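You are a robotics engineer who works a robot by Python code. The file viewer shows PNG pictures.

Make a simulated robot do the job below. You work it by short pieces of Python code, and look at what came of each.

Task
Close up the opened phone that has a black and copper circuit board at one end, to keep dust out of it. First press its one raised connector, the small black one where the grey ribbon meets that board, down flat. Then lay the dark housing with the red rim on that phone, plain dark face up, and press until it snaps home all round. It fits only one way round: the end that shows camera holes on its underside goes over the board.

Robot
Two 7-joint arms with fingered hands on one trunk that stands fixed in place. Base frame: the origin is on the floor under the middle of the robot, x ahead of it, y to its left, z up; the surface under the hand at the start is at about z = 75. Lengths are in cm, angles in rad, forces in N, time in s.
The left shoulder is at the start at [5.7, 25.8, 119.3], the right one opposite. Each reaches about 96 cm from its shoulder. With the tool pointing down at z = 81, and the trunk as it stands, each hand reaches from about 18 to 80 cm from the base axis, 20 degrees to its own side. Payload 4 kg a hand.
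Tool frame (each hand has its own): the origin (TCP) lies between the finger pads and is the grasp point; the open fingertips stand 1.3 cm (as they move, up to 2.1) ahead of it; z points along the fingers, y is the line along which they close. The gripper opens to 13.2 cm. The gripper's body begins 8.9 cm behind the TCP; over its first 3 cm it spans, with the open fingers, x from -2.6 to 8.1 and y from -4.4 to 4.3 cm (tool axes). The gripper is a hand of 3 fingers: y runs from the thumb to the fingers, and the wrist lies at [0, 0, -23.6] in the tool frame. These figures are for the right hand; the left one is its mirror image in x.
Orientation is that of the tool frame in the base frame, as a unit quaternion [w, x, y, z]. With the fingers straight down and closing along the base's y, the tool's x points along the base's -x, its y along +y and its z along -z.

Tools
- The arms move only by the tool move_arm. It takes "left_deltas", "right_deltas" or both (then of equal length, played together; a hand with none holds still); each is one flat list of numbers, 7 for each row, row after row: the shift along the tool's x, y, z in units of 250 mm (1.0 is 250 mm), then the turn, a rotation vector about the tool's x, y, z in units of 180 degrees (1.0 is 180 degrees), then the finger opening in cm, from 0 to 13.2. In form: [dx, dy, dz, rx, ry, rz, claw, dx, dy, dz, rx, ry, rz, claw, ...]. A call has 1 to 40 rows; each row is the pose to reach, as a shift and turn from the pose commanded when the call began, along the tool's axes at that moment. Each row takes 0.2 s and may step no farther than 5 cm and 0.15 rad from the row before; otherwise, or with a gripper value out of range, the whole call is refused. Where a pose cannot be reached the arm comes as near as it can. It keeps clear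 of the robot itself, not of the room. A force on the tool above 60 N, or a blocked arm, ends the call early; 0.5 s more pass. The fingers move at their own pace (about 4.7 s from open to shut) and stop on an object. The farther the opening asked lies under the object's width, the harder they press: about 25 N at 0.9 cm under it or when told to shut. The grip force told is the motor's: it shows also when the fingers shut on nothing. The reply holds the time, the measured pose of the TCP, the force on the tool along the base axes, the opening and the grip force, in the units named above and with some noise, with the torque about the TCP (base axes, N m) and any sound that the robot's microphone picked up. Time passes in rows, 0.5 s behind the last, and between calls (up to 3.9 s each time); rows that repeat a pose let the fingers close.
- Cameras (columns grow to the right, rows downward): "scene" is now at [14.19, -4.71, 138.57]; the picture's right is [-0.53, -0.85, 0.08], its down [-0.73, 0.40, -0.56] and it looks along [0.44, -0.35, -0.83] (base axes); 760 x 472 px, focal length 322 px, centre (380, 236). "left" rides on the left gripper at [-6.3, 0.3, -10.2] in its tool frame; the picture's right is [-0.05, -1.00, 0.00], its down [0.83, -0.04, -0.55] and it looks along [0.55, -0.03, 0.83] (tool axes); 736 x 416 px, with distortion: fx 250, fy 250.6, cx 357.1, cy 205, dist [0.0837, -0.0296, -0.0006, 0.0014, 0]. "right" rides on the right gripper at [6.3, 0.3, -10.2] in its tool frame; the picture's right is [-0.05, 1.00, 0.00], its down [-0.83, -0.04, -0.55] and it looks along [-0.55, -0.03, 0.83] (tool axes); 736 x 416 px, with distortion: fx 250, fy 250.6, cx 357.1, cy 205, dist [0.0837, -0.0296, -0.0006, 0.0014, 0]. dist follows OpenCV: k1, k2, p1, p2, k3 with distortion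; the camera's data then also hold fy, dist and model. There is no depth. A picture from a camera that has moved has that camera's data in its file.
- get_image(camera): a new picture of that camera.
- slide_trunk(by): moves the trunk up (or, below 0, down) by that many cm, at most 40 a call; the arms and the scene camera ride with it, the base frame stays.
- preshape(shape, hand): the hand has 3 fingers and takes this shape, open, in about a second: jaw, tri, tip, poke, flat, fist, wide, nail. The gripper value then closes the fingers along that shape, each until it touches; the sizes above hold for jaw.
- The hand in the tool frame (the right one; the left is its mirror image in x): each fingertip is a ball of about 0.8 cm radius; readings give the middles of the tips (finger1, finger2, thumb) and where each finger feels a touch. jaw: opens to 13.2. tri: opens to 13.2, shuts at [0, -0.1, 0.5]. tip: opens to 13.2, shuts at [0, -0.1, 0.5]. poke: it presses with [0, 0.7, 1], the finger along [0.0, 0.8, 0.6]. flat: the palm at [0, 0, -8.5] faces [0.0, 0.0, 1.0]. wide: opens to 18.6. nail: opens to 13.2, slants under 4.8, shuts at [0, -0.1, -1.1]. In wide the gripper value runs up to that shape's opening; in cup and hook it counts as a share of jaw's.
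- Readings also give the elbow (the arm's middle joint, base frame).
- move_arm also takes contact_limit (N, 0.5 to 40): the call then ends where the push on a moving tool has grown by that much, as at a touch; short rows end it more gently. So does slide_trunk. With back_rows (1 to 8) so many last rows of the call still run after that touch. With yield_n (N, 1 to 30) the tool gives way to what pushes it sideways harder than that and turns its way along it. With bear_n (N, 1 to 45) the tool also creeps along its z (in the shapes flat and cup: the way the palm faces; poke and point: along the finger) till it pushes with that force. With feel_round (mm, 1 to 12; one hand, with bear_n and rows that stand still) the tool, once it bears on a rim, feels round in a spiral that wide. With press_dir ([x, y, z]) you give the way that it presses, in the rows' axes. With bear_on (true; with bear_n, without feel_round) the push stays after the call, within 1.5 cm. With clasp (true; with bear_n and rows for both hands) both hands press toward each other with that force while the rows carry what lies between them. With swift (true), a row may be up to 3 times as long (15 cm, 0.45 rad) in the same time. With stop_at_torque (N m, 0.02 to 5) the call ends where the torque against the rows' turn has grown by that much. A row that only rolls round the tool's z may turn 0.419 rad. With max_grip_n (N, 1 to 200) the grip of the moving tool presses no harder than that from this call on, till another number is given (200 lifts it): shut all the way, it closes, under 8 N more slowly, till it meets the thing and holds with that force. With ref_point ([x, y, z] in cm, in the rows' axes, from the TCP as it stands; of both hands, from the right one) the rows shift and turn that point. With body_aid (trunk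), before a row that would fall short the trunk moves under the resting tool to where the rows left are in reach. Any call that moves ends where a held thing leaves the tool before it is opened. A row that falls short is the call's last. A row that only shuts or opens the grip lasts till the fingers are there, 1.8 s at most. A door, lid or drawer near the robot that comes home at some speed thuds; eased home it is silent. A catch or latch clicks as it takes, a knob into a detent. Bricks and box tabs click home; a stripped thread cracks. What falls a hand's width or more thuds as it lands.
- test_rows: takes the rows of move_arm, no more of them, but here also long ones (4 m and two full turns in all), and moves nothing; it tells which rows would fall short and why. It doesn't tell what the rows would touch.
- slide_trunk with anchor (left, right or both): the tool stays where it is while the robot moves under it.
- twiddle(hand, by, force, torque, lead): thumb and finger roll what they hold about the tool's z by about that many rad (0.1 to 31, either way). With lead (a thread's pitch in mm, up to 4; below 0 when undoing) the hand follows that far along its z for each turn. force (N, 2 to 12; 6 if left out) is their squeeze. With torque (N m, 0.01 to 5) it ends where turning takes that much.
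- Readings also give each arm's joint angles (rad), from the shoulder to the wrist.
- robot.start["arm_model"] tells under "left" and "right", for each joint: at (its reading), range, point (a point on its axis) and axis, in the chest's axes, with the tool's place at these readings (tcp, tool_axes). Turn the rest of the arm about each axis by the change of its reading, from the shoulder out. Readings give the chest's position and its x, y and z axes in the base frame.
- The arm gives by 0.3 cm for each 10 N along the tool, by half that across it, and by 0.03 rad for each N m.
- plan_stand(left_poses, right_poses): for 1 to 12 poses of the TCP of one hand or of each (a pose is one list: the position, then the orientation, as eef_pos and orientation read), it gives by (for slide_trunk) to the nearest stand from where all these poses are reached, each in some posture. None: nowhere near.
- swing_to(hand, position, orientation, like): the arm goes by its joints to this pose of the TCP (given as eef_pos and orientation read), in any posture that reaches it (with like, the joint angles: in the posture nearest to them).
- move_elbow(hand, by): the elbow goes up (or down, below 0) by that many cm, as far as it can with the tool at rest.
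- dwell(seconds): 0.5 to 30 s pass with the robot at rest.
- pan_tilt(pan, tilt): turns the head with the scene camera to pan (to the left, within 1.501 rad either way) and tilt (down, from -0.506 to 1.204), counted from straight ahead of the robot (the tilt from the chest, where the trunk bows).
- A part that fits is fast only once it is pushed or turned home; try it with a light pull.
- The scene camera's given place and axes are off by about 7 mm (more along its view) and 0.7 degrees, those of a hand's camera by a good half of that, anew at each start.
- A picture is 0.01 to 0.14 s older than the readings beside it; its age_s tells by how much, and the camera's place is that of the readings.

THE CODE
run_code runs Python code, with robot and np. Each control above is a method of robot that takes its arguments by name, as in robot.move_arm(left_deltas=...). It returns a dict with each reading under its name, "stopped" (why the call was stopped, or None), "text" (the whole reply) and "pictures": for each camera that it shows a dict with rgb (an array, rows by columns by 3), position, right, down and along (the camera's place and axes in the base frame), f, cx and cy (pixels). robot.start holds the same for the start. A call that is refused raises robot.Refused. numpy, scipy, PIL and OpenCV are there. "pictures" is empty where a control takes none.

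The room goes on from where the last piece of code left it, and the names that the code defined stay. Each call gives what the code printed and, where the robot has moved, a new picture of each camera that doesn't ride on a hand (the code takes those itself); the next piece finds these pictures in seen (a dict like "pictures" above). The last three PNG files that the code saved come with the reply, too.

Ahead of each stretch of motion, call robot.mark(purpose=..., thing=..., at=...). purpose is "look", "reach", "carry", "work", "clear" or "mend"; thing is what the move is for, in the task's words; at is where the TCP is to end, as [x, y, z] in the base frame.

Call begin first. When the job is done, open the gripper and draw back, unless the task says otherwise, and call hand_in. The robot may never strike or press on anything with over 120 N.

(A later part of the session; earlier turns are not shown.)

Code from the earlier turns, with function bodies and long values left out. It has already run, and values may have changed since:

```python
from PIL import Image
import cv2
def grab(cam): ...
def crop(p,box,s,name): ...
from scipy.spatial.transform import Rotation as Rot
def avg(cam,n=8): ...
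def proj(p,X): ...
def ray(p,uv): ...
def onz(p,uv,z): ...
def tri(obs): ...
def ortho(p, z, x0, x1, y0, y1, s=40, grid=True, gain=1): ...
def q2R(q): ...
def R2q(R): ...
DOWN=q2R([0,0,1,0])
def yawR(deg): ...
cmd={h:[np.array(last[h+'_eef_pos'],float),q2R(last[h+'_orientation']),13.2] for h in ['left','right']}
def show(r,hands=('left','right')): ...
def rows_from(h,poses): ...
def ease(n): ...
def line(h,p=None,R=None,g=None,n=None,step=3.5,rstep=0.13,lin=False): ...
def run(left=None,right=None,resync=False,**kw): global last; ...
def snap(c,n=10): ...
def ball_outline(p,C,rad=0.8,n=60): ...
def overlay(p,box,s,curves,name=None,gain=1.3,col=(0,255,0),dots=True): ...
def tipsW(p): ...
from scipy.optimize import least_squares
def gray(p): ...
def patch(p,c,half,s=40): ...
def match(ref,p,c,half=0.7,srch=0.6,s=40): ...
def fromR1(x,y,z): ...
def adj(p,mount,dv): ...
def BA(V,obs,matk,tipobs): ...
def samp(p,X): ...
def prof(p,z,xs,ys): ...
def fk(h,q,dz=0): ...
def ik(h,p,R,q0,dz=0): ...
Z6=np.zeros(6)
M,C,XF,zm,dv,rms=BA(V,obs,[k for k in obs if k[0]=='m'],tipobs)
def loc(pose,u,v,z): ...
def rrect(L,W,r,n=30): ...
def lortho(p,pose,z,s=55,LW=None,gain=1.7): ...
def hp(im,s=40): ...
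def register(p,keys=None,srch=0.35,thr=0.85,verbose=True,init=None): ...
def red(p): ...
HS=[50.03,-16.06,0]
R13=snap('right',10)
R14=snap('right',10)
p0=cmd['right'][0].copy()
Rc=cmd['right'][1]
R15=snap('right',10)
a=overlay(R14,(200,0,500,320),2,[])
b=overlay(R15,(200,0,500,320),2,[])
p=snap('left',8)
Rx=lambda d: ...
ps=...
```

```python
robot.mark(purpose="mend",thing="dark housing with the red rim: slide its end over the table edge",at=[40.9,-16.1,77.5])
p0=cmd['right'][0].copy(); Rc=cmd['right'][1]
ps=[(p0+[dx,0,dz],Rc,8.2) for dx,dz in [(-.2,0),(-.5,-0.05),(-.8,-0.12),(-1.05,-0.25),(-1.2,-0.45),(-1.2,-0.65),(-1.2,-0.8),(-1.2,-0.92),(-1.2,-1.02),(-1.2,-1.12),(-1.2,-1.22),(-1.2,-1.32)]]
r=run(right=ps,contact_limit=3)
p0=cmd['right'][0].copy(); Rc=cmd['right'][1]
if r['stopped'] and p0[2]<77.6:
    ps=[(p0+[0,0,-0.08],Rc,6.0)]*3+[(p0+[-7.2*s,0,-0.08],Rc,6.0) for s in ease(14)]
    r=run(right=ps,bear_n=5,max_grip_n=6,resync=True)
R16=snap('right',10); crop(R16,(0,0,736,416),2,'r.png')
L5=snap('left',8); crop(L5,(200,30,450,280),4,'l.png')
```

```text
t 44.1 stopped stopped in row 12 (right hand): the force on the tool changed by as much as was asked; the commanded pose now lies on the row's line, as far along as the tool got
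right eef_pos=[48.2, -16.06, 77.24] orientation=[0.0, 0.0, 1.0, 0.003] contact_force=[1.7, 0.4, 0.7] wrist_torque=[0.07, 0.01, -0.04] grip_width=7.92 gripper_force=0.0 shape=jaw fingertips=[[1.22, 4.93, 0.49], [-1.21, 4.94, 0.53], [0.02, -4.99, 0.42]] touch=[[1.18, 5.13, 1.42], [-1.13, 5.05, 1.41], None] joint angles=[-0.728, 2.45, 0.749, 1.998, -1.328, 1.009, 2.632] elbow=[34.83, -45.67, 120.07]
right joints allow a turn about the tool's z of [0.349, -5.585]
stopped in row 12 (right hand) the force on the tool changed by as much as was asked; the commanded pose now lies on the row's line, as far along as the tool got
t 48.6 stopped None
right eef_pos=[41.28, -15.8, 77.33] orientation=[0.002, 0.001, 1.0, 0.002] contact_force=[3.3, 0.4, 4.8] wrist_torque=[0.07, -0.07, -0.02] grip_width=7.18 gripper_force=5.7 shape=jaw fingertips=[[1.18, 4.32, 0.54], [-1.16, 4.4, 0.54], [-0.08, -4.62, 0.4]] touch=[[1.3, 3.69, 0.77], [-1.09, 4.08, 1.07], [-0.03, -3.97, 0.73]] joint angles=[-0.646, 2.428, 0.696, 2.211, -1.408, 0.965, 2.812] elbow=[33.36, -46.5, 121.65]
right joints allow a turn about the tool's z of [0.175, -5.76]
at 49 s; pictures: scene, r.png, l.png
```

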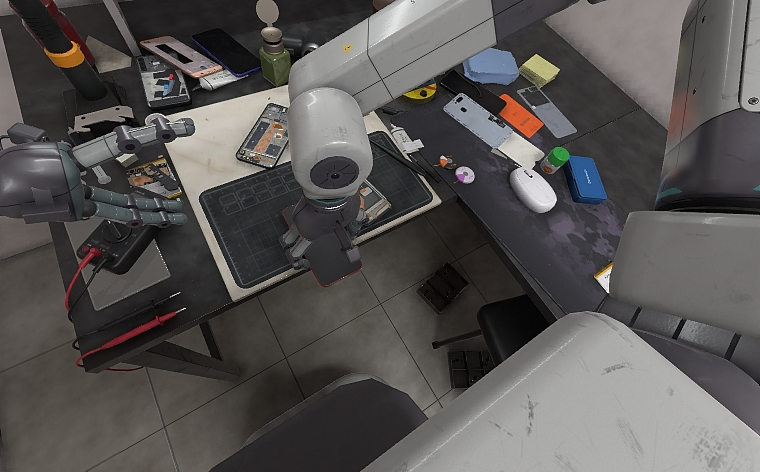

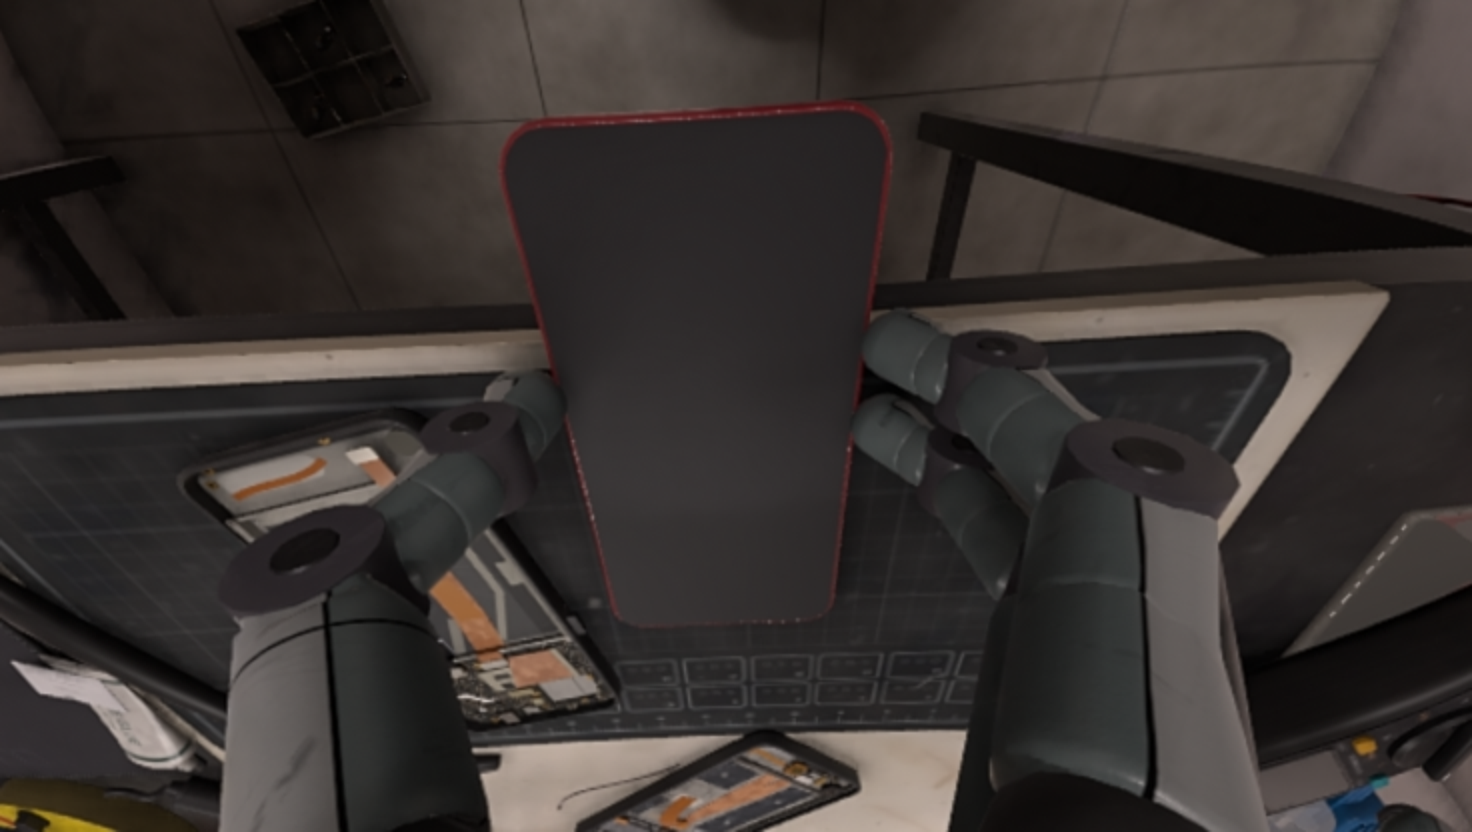

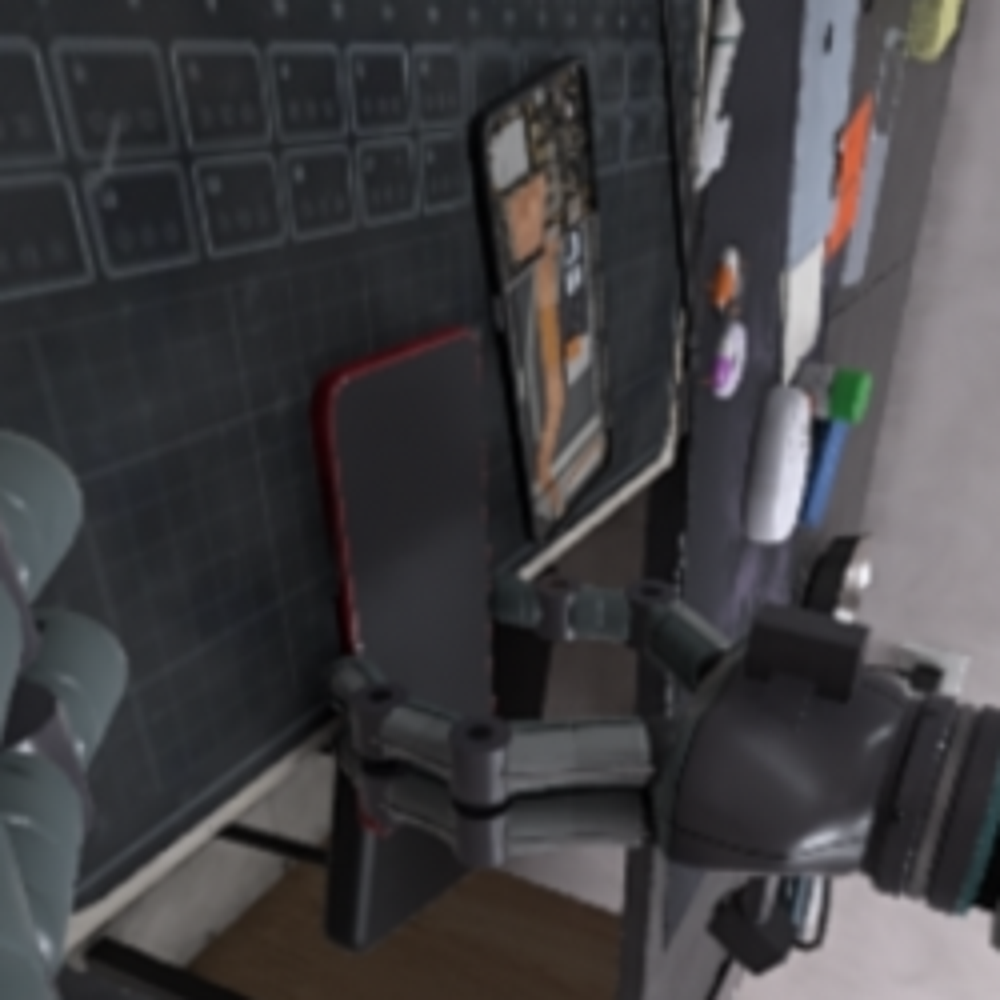

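```python
robot.mark(purpose="reach",thing="dark housing with the red rim, at its overhanging end",at=[38.2,-15.85,76.7])
p0=cmd['right'][0].copy(); Rc=cmd['right'][1]
ps=[(p0+[dx,dy,dz],Rc,8.7) for dx,dy,dz in [(0.15,0.08,0.15),(0.15,0.1,0.28),(0.1,0.1,0.3),(-0.3,0.1,0.3),(-1.1,0.1,0.3),(-2.0,0.1,0.28),(-2.6,0.1,0.15),(-2.9,0.1,-0.1),(-2.9,0.1,-0.3),(-2.9,0.1,-0.42)]]
r=run(right=ps,resync=True)
R17=snap('right',10); crop(R17,(0,0,736,416),2,'r.png')
C['R17']=register(R17,keys=lambda k:k[0]=='m',thr=0.75); print(C['R17']['position'],tipsW(R17))
Image.fromarray(lortho(C['R17'],[43.1,-15.9,0],76.7,LW=(15.72,7.62,1.15))).save('o.png')
L6=snap('left',8); crop(L6,(200,30,450,280),4,'l.png')
```

```text
t 50.9 stopped None
right eef_pos=[38.13, -15.83, 76.86] orientation=[0.001, 0.0, 1.0, 0.003] contact_force=[-0.4, -0.5, 0.1] wrist_torque=[-0.02, 0.04, -0.03] grip_width=8.41 gripper_force=0.1 shape=jaw fingertips=[[1.16, 5.14, 0.51], [-1.24, 5.05, 0.53], [0.05, -5.37, 0.33]] joint angles=[-0.682, 2.4, 0.73, 2.288, -1.484, 0.99, 2.908] elbow=[33.7, -47.28, 120.82]
right joints allow a turn about the tool's z of [0.175, -5.76]
dv [-0.02   0.034  0.029  0.001 -0.     0.001] {'m5': 0.0, 'mm0': 0.0, 'mm1': 0.0, 'mm2': 0.1, 'mm3': 0.1}
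[ 31.6629316  -15.64957525  86.91468867] [[ 36.97099147 -10.68702559  76.37852991]
 [ 39.37102721 -10.77691837  76.36279027]
 [ 38.08069231 -21.19792306  76.49768692]]
at 51 s; pictures: scene, r.png, o.png, l.png
```

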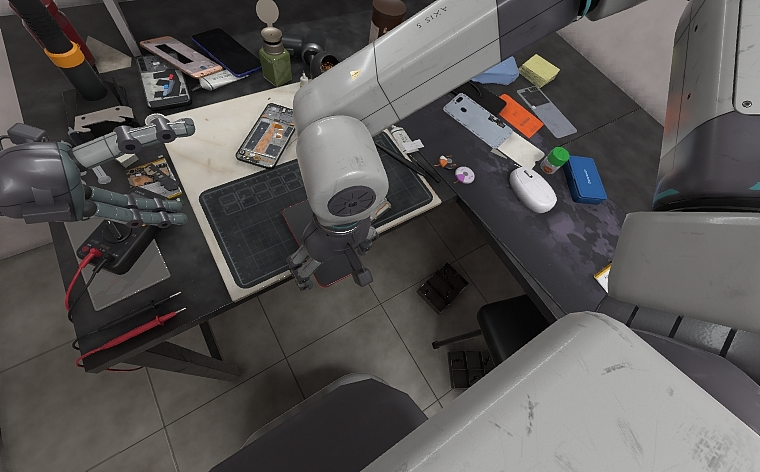

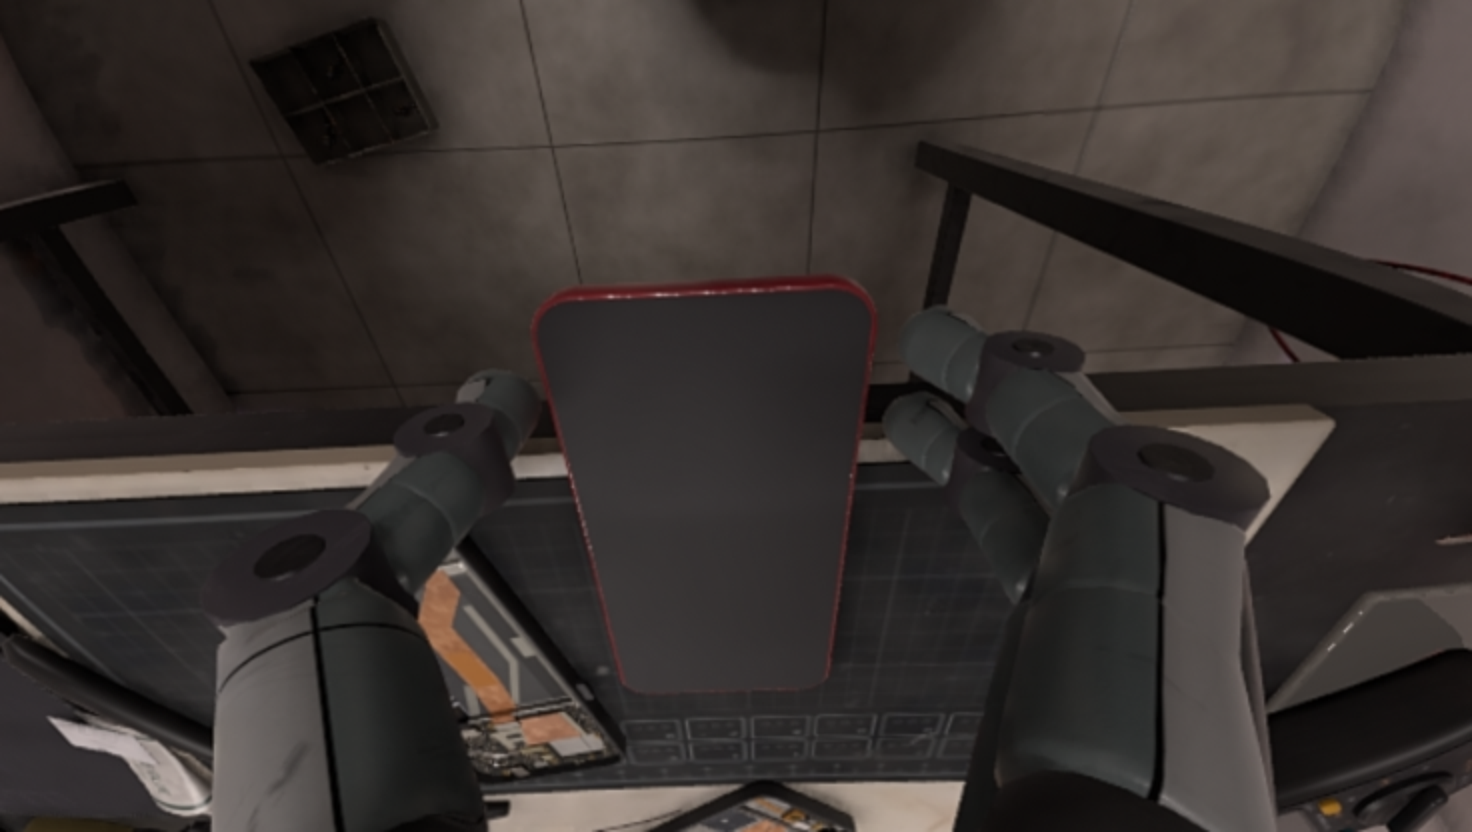

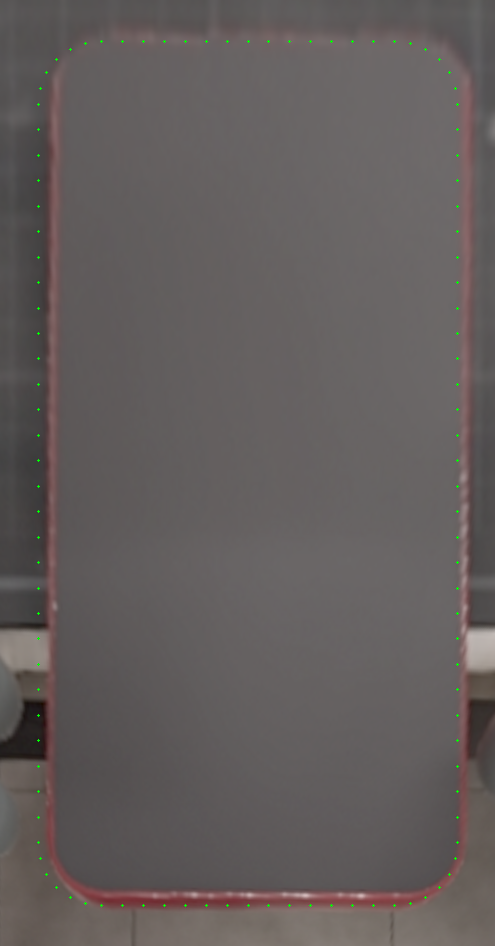

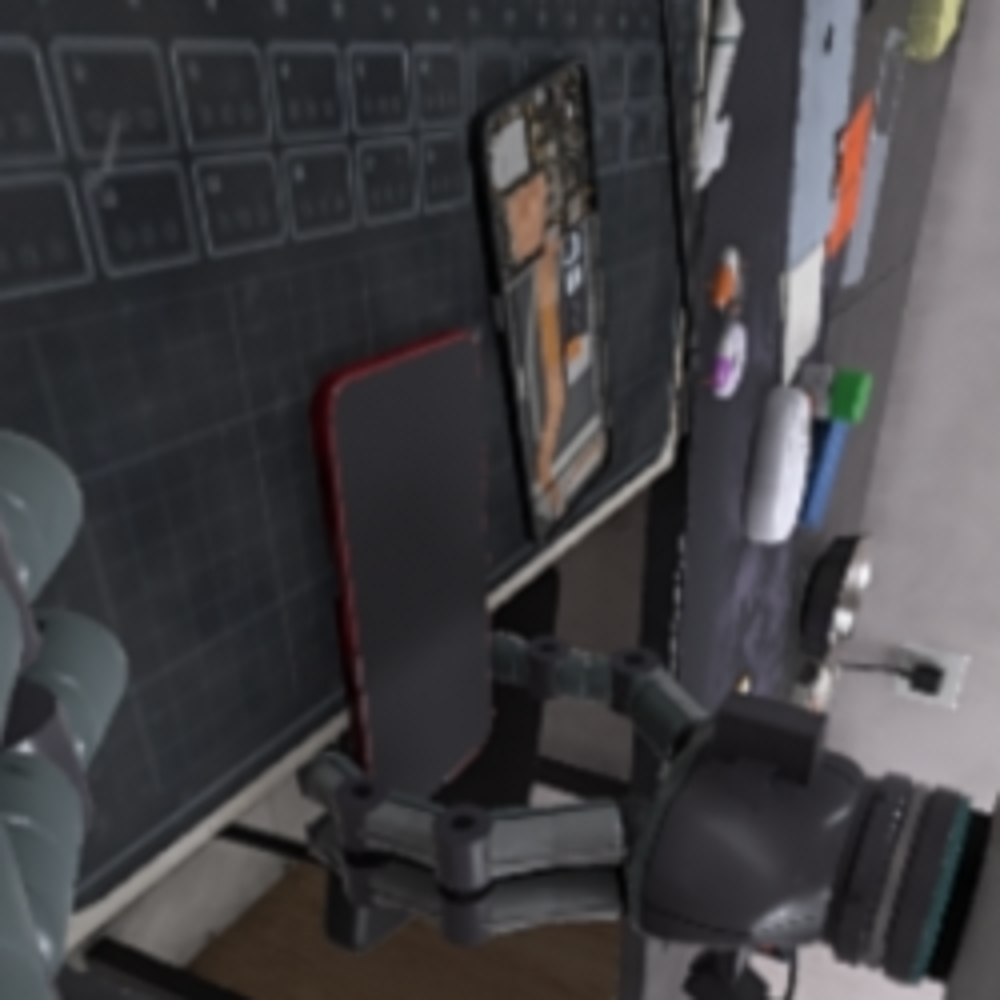

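```python
p0=cmd['right'][0].copy(); Rc=cmd['right'][1]
ps=[(p0+[-0.03,-0.12,-0.02],Rc,6.0)]+[(p0+[-0.05,-0.22,-0.05],Rc,6.0)]*4
r=run(right=ps,max_grip_n=14,resync=True)
R18=snap('right',10); crop(R18,(0,0,736,416),2,'r.png')
C['R18']=register(R18,keys=lambda k:k[0]=='m',thr=0.75); print(C['R18']['position'])
```

```text
t 52.1 stopped None
right eef_pos=[38.08, -16.19, 76.56] orientation=[0.001, 0.0, 1.0, 0.003] contact_force=[-0.5, 0.2, 0.1] mean force=[-0.1, -0.25, 0.69] wrist_torque=[-0.01, 0.02, 0.0] grip_width=7.14 gripper_force=14.0 shape=jaw fingertips=[[1.18, 4.53, 0.5], [-1.25, 4.44, 0.53], [-0.02, -4.39, 0.4]] touch=[[1.22, 3.86, 0.5], [-1.06, 3.88, 0.45], [0.03, -3.73, 0.34]] joint angles=[-0.679, 2.391, 0.723, 2.292, -1.487, 0.99, 2.902] elbow=[33.32, -47.29, 120.52]
right joints allow a turn about the tool's z of [0.175, -5.76]
dv [ 0.122 -0.04  -0.052  0.    -0.002 -0.   ] {'m5': 0.2, 'mm0': 0.1, 'mm1': 0.1, 'mm2': 0.1, 'mm3': 0.2, 'mm6': 2.6}
[ 31.63532448 -15.90341442  86.78300894]
at 52 s; pictures: scene, r.png
```

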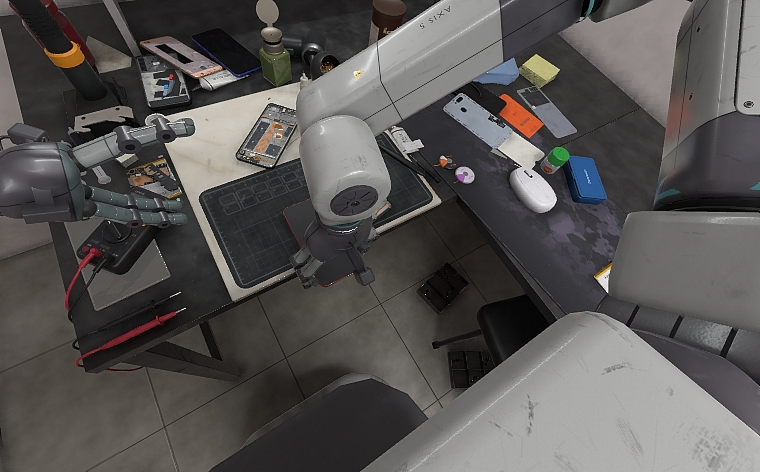

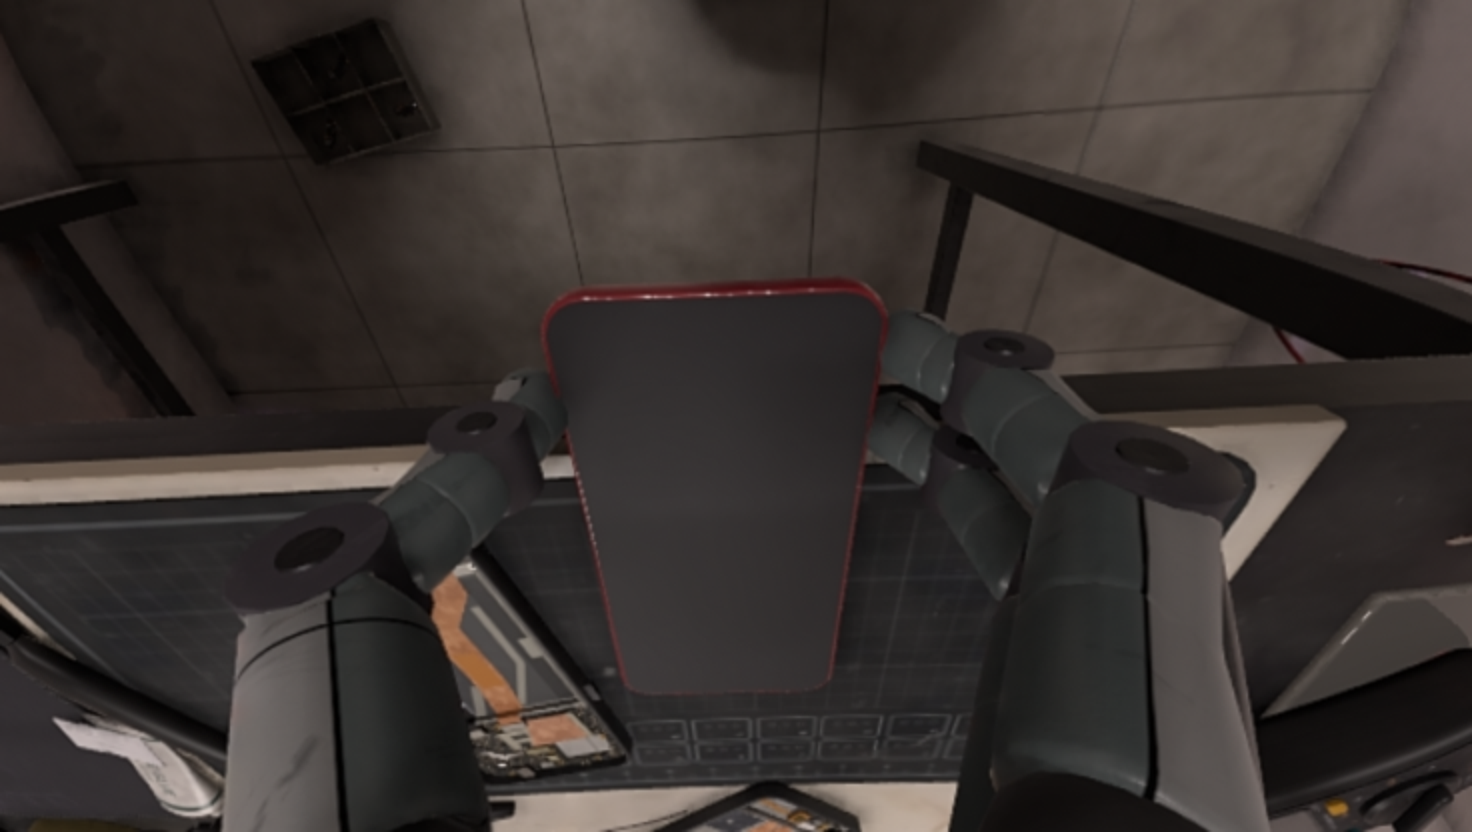

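```python
p0=cmd['right'][0].copy(); Rc=cmd['right'][1]
robot.mark(purpose="carry",thing="dark housing with the red rim",at=list(map(float,p0+[2.2,0,2.3])))
r=run(right=[(p0+[dx,0,dz],Rc,6.0) for dx,dz in[(0,0.2),(0,0.65),(0.1,1.15),(0.6,1.6),(1.4,2.0),(2.2,2.3)]],resync=True)
R19=snap('right',10)
a=overlay(R18,(200,100,500,380),2,[]);b=overlay(R19,(200,100,500,380),2,[]);Image.fromarray(np.hstack([a,b])).save('r.png')
p=snap('left',8); crop(p,(200,30,450,280),4,'l.png')
```

```text
t 53.9 stopped None
right eef_pos=[40.21, -16.04, 78.89] orientation=[0.0, 0.0, 1.0, 0.003] contact_force=[0.3, 0.6, 0.1] wrist_torque=[0.0, -0.01, -0.02] grip_width=7.14 gripper_force=14.4 shape=jaw fingertips=[[1.18, 4.53, 0.5], [-1.25, 4.44, 0.53], [-0.02, -4.39, 0.4]] touch=[[1.19, 3.82, 0.48], [-1.12, 3.94, 0.56], [0.03, -3.81, 0.47]] joint angles=[-0.646, 2.365, 0.757, 2.246, -1.408, 1.044, 2.815] elbow=[32.96, -48.07, 121.09]
right joints allow a turn about the tool's z of [0.175, -5.76]
at 54 s; pictures: scene, r.png, l.png
```

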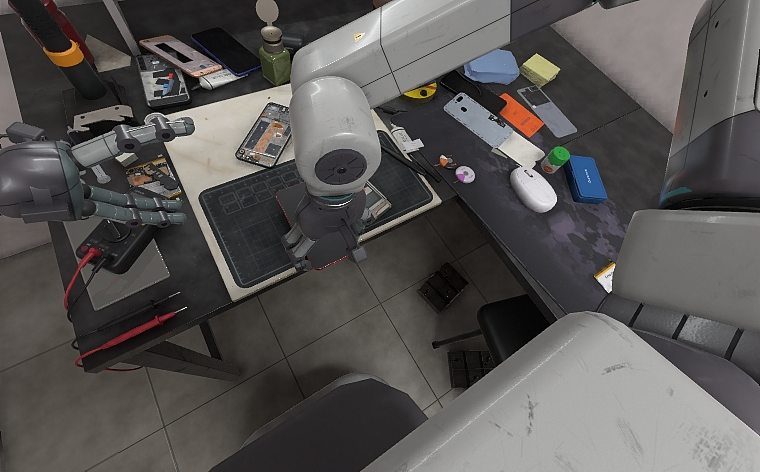

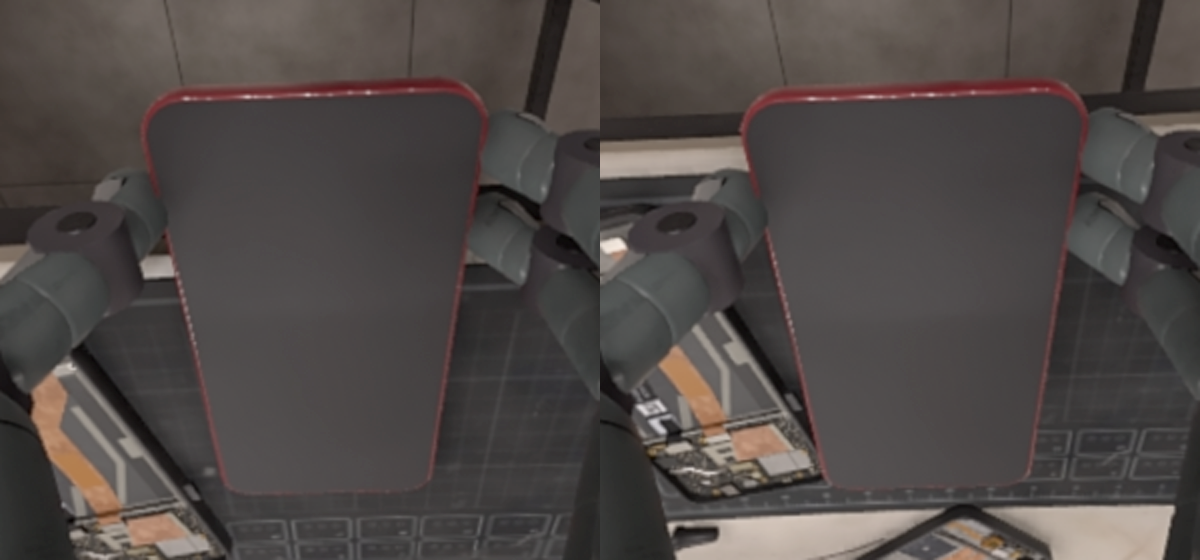

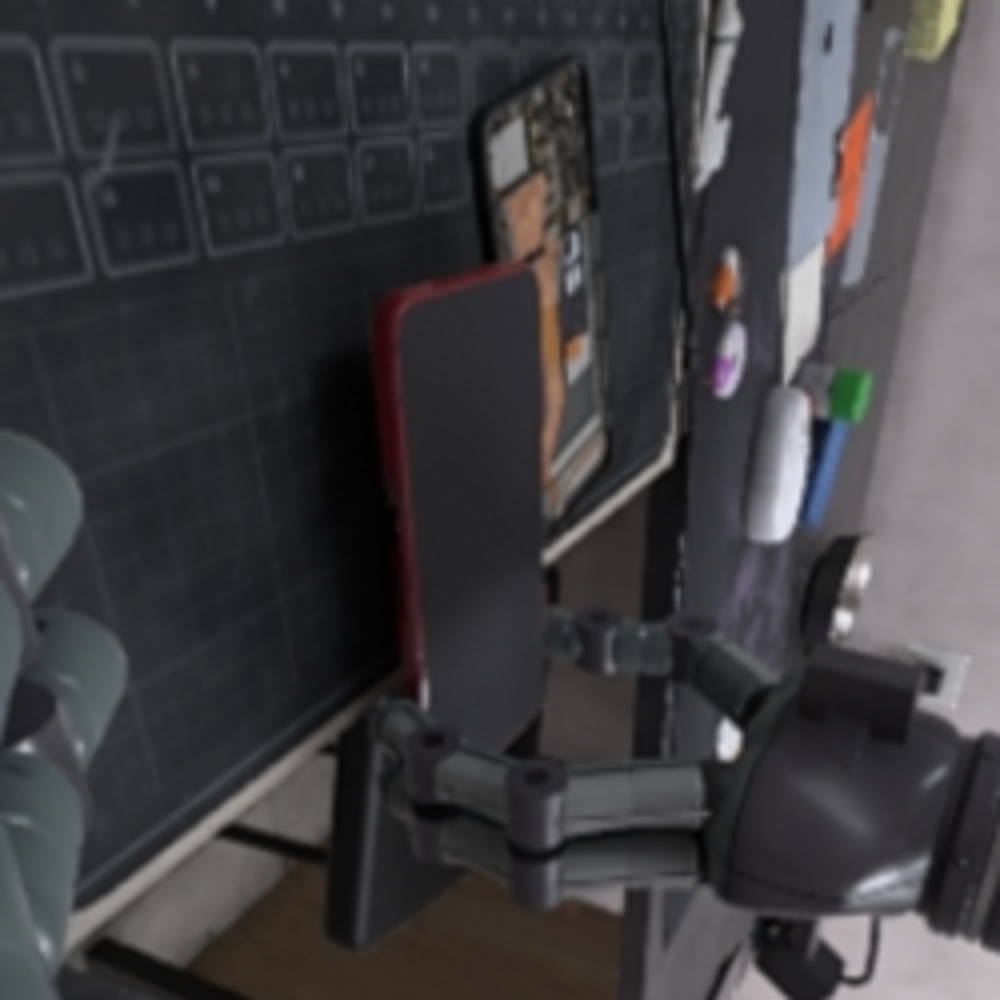

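```python
robot.mark(purpose="look",thing="camera holes on the housing's underside",at=[46,-14,86])
ps=line('right',[46,-14,86],Rx(58)*DOWN,g=6.0)
print(len(ps),robot.test_rows(right_deltas=rows_from('right',ps))['text'])
r=run(right=ps,resync=True)
R20=snap('right',10); crop(R20,(0,0,736,416),2,'r.png')
L7=snap('left',12); overlay(L7,(230,20,480,300),4,[],'l.png',gain=1.5)
```

```text
13 every row is in reach
right fingertips at the last pose, as now bent (base frame): [[44.8, -11.2, 89.7], [47.2, -11.3, 89.6], [46.1, -16.0, 82.2]]
t 57.4 stopped None
right eef_pos=[45.99, -14.09, 86.06] orientation=[0.001, 0.0, 0.875, 0.484] contact_force=[-0.6, 0.9, 0.0] wrist_torque=[-0.01, -0.03, -0.01] grip_width=7.13 gripper_force=14.4 shape=jaw fingertips=[[1.18, 4.53, 0.5], [-1.25, 4.44, 0.53], [-0.02, -4.39, 0.4]] touch=[[1.15, 3.86, 0.52], [-1.11, 3.93, 0.46], [-0.05, -3.73, 0.43]] joint angles=[-0.826, 1.766, 0.674, 2.147, -0.564, 0.71, 1.559] elbow=[19.37, -58.56, 109.36]
right joints allow a turn about the tool's z of [2.618, -4.538]
at 57 s; pictures: scene, r.png, l.png
```

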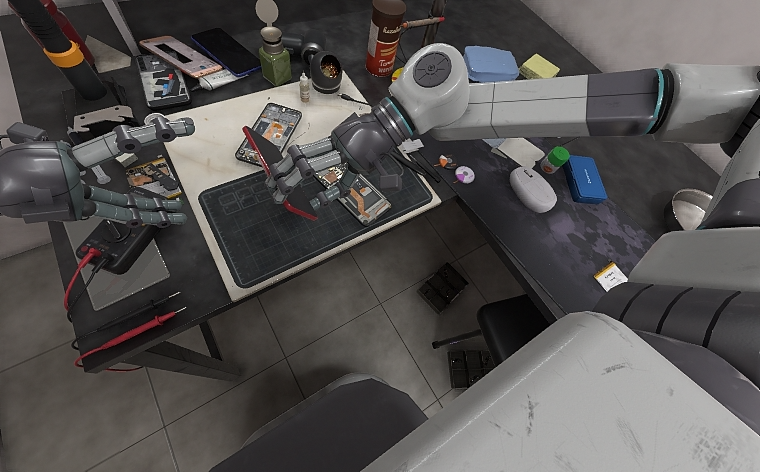

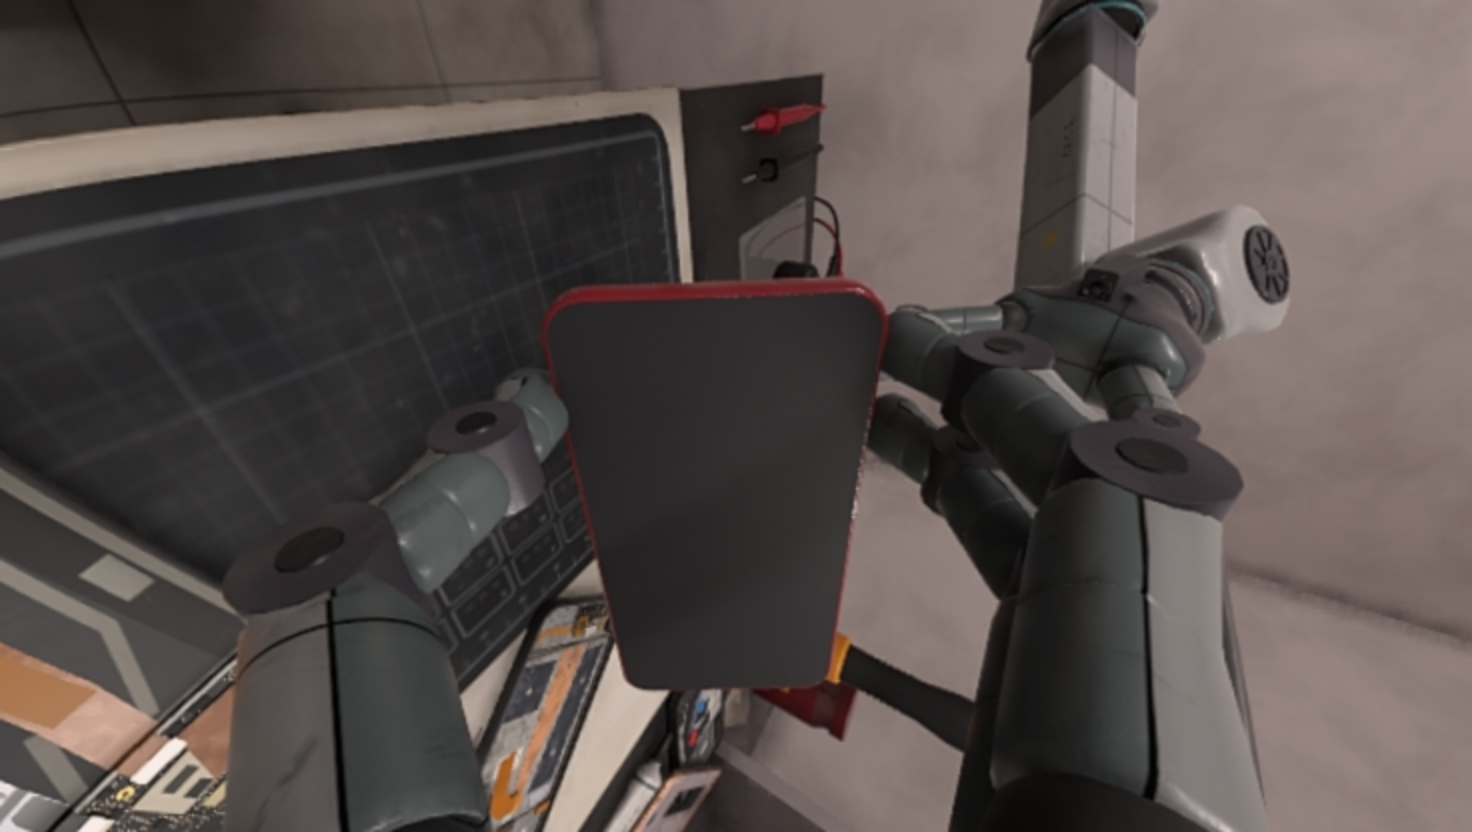

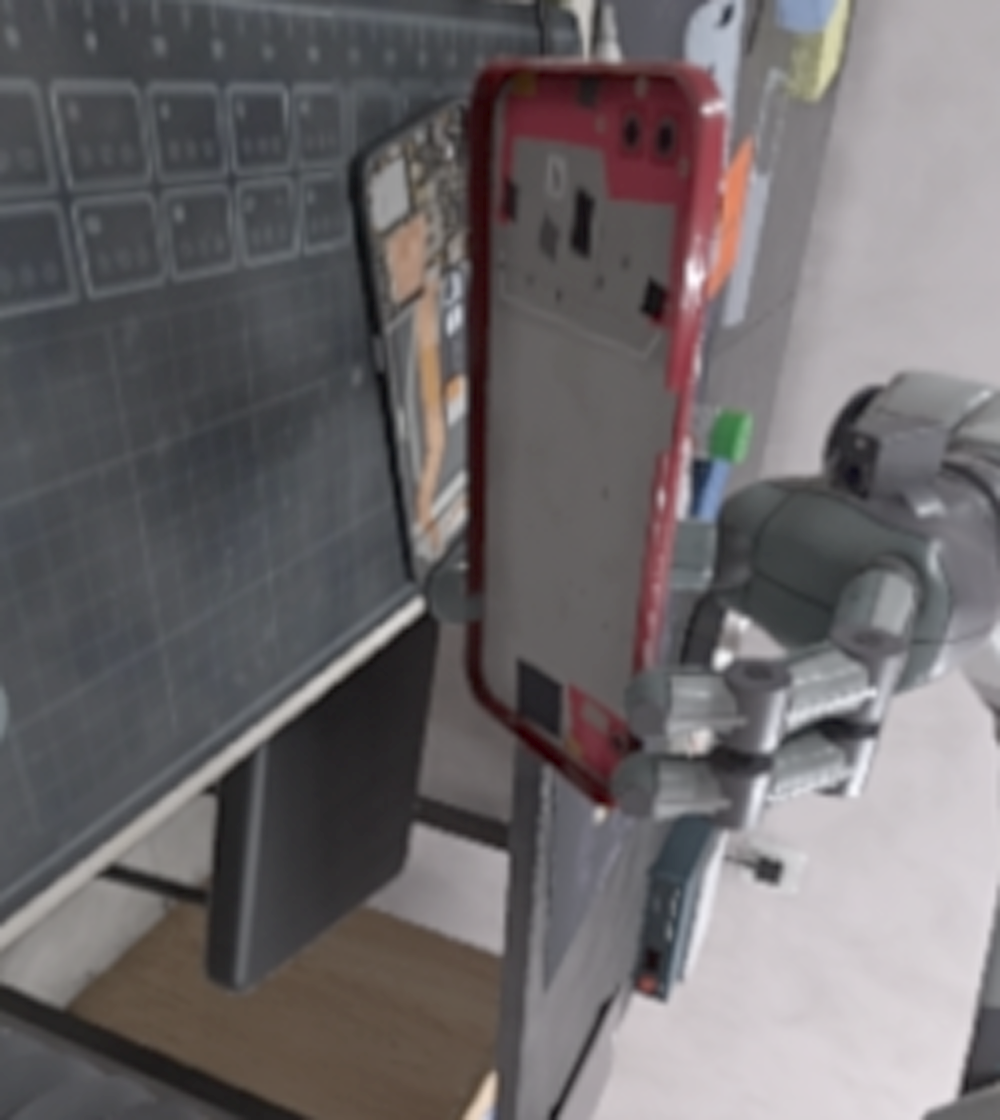

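```python
# --- rim fit: edge of the dark face
def rr_norm(L,W,r,step=0.25):
    P=[];N=[]
    for (su,sv,a0) in[(1,1,0),(-1,1,90),(-1,-1,180),(1,-1,270)]:
        for t in np.radians(np.linspace(a0+8,a0+82,6)):
            n=np.array([np.cos(t),np.sin(t)]); P.append(np.array([su*(L/2-r),sv*(W/2-r)])+r*n); N.append(n)
    for s in(1,-1):
        for u in np.linspace(-1,1,50): P.append([u*(L/2-r),s*W/2]);N.append([0,s])
        for v in np.linspace(-1,1,22): P.append([s*L/2,v*(W/2-r)]);N.append([s,0])
    z=np.zeros((len(P),1)); return np.hstack([np.array(P),z]),np.hstack([np.array(N,float),z])
def hpose(x): return np.array(x[:3]),Rot.from_euler('ZYX',x[3:6],degrees=True)
def rimfit(c,x0,dims,free,its=4,rng=5):
    x=np.array(list(x0)+list(dims),float); Rd=red(c)
    for it in range(its):
        P_,N_=rr_norm(*x[6:]); t,R=hpose(x)
        uv=proj(c,t+R.apply(P_)); T_=np.cross([0,0,1],N_); tv=proj(c,t+R.apply(P_+0.02*T_))-uv; nv=np.stack([tv[:,1],-tv[:,0]],1); nv/=np.linalg.norm(nv,axis=1)[:,None]
        nv*=np.sign(((proj(c,t+R.apply(P_+0.02*N_))-uv)*nv).sum(1))[:,None]
        ss=np.arange(-rng,rng+.01,0.1); G=(uv[:,None]+ss[None,:,None]*nv[:,None]).astype(np.float32)
        pr=cv2.remap(Rd,G[...,0],G[...,1],cv2.INTER_CUBIC); E=[];I=[]
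        for i,a in enumerate(pr):
            b=a[:8].mean(); j=a.argmax()
            if a[j]-b<8 or j<10: continue
            k=np.argmax(a>b+0.5*(a[j]-b)); E.append(uv[i]+ss[k]*nv[i]); I.append(i)
        E=np.array(E);I=np.array(I)
        def f(y):
            xx=x.copy(); xx[free]=y; P2,_=rr_norm(*xx[6:]); t,R=hpose(xx)
            return ((proj(c,t+R.apply(P2[I]))-E)*nv[I]).sum(1)
        s=least_squares(f,x[free],loss='cauchy',f_scale=0.4); x[free]=s.x
    return x,len(I),float(np.median(np.abs(s.fun)).round(2))
for n,x0 in(('R8',[50.03,-16.06,76.7,0,0,0]),('R9',[50.03,-16.06,76.7,0,0,0]),('R1',[50.03,-16.06,76.7,0,0,0]),('R17',[43.2,-16.08,76.7,0,0,0]),('R18',[43.2,-16.08,76.7,0,0,0])):
    x,k,e=rimfit(C[n],x0,[15.4,7.3,1.0],[0,1,3,6,7,8]); print(n,x.round(3),k,e)
x18=x.copy(); DIM=x[6:]
def carry(cref,xref,c):
    A0=np.stack([cref['right'],cref['down'],cref['along']],1);A1=np.stack([c['right'],c['down'],c['along']],1)
    Q=Rot.from_matrix(A1@A0.T); t,R=hpose(xref)
    return list(c['position']+Q.apply(t-cref['position']))+list((Q*R).as_euler('ZYX',degrees=True))
for p in(R19,R20):
    c=dict(C['R18']); c['rgb']=p['rgb']; print(*[np.round(v,3) for v in rimfit(c,x18[:6],DIM,[0,1,2,3,4,5])])
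c20=adj(R20,M['R'],Z6); x20,_,_=rimfit(c20,carry(C['R18'],x18,c20),DIM,[0,1,2,3,4,5]); t,R=hpose(x20)
cl=dict(C['L4']); cl['rgb']=L7['rgb']
u=np.arange(8.6,-8.6,-1/50); v=np.arange(4.5,-4.5,-1/50); ims=[]
for w in(-0.12,-0.6):
    G=np.stack(np.broadcast_arrays(u[:,None],v[None],w),-1); im=samp(cl,t+G@R.as_matrix().T); ims.append((255*(np.clip(im,0,255)/255)**.7).astype(np.uint8))
ims.append(lortho(C['R1'],[49.75,-25.46,12.9],76.65,s=50))
Image.fromarray(np.hstack(ims)).save('o.png')
```

```text
R8 [ 4.9975e+01 -1.6054e+01  7.6700e+01  1.1000e-02  0.0000e+00  0.0000e+00
  1.5338e+01  7.3230e+00  9.2200e-01] 151 0.19
R9 [ 4.9975e+01 -1.6030e+01  7.6700e+01  5.0000e-03  0.0000e+00  0.0000e+00
  1.5354e+01  7.3420e+00  9.3500e-01] 148 0.2
R1 [ 49.98  -16.064  76.7     0.181   0.      0.     15.283   7.264   0.907] 136 0.1
R17 [ 43.15  -16.102  76.7    -0.399   0.      0.     15.322   7.324   0.931] 143 0.2
R18 [ 43.155 -16.2    76.7    -0.938   0.      0.     15.298   7.279   0.926] 142 0.1
[ 43.156 -16.192  76.619  -0.908   0.974  -0.246  15.298   7.279   0.926] 142 0.1
[ 4.3158e+01 -1.6181e+01  7.6686e+01 -8.2100e-01  2.5500e-01  3.3000e-02
  1.5298e+01  7.2790e+00  9.2600e-01] 160 0.12
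at 57 s; pictures: o.png
```

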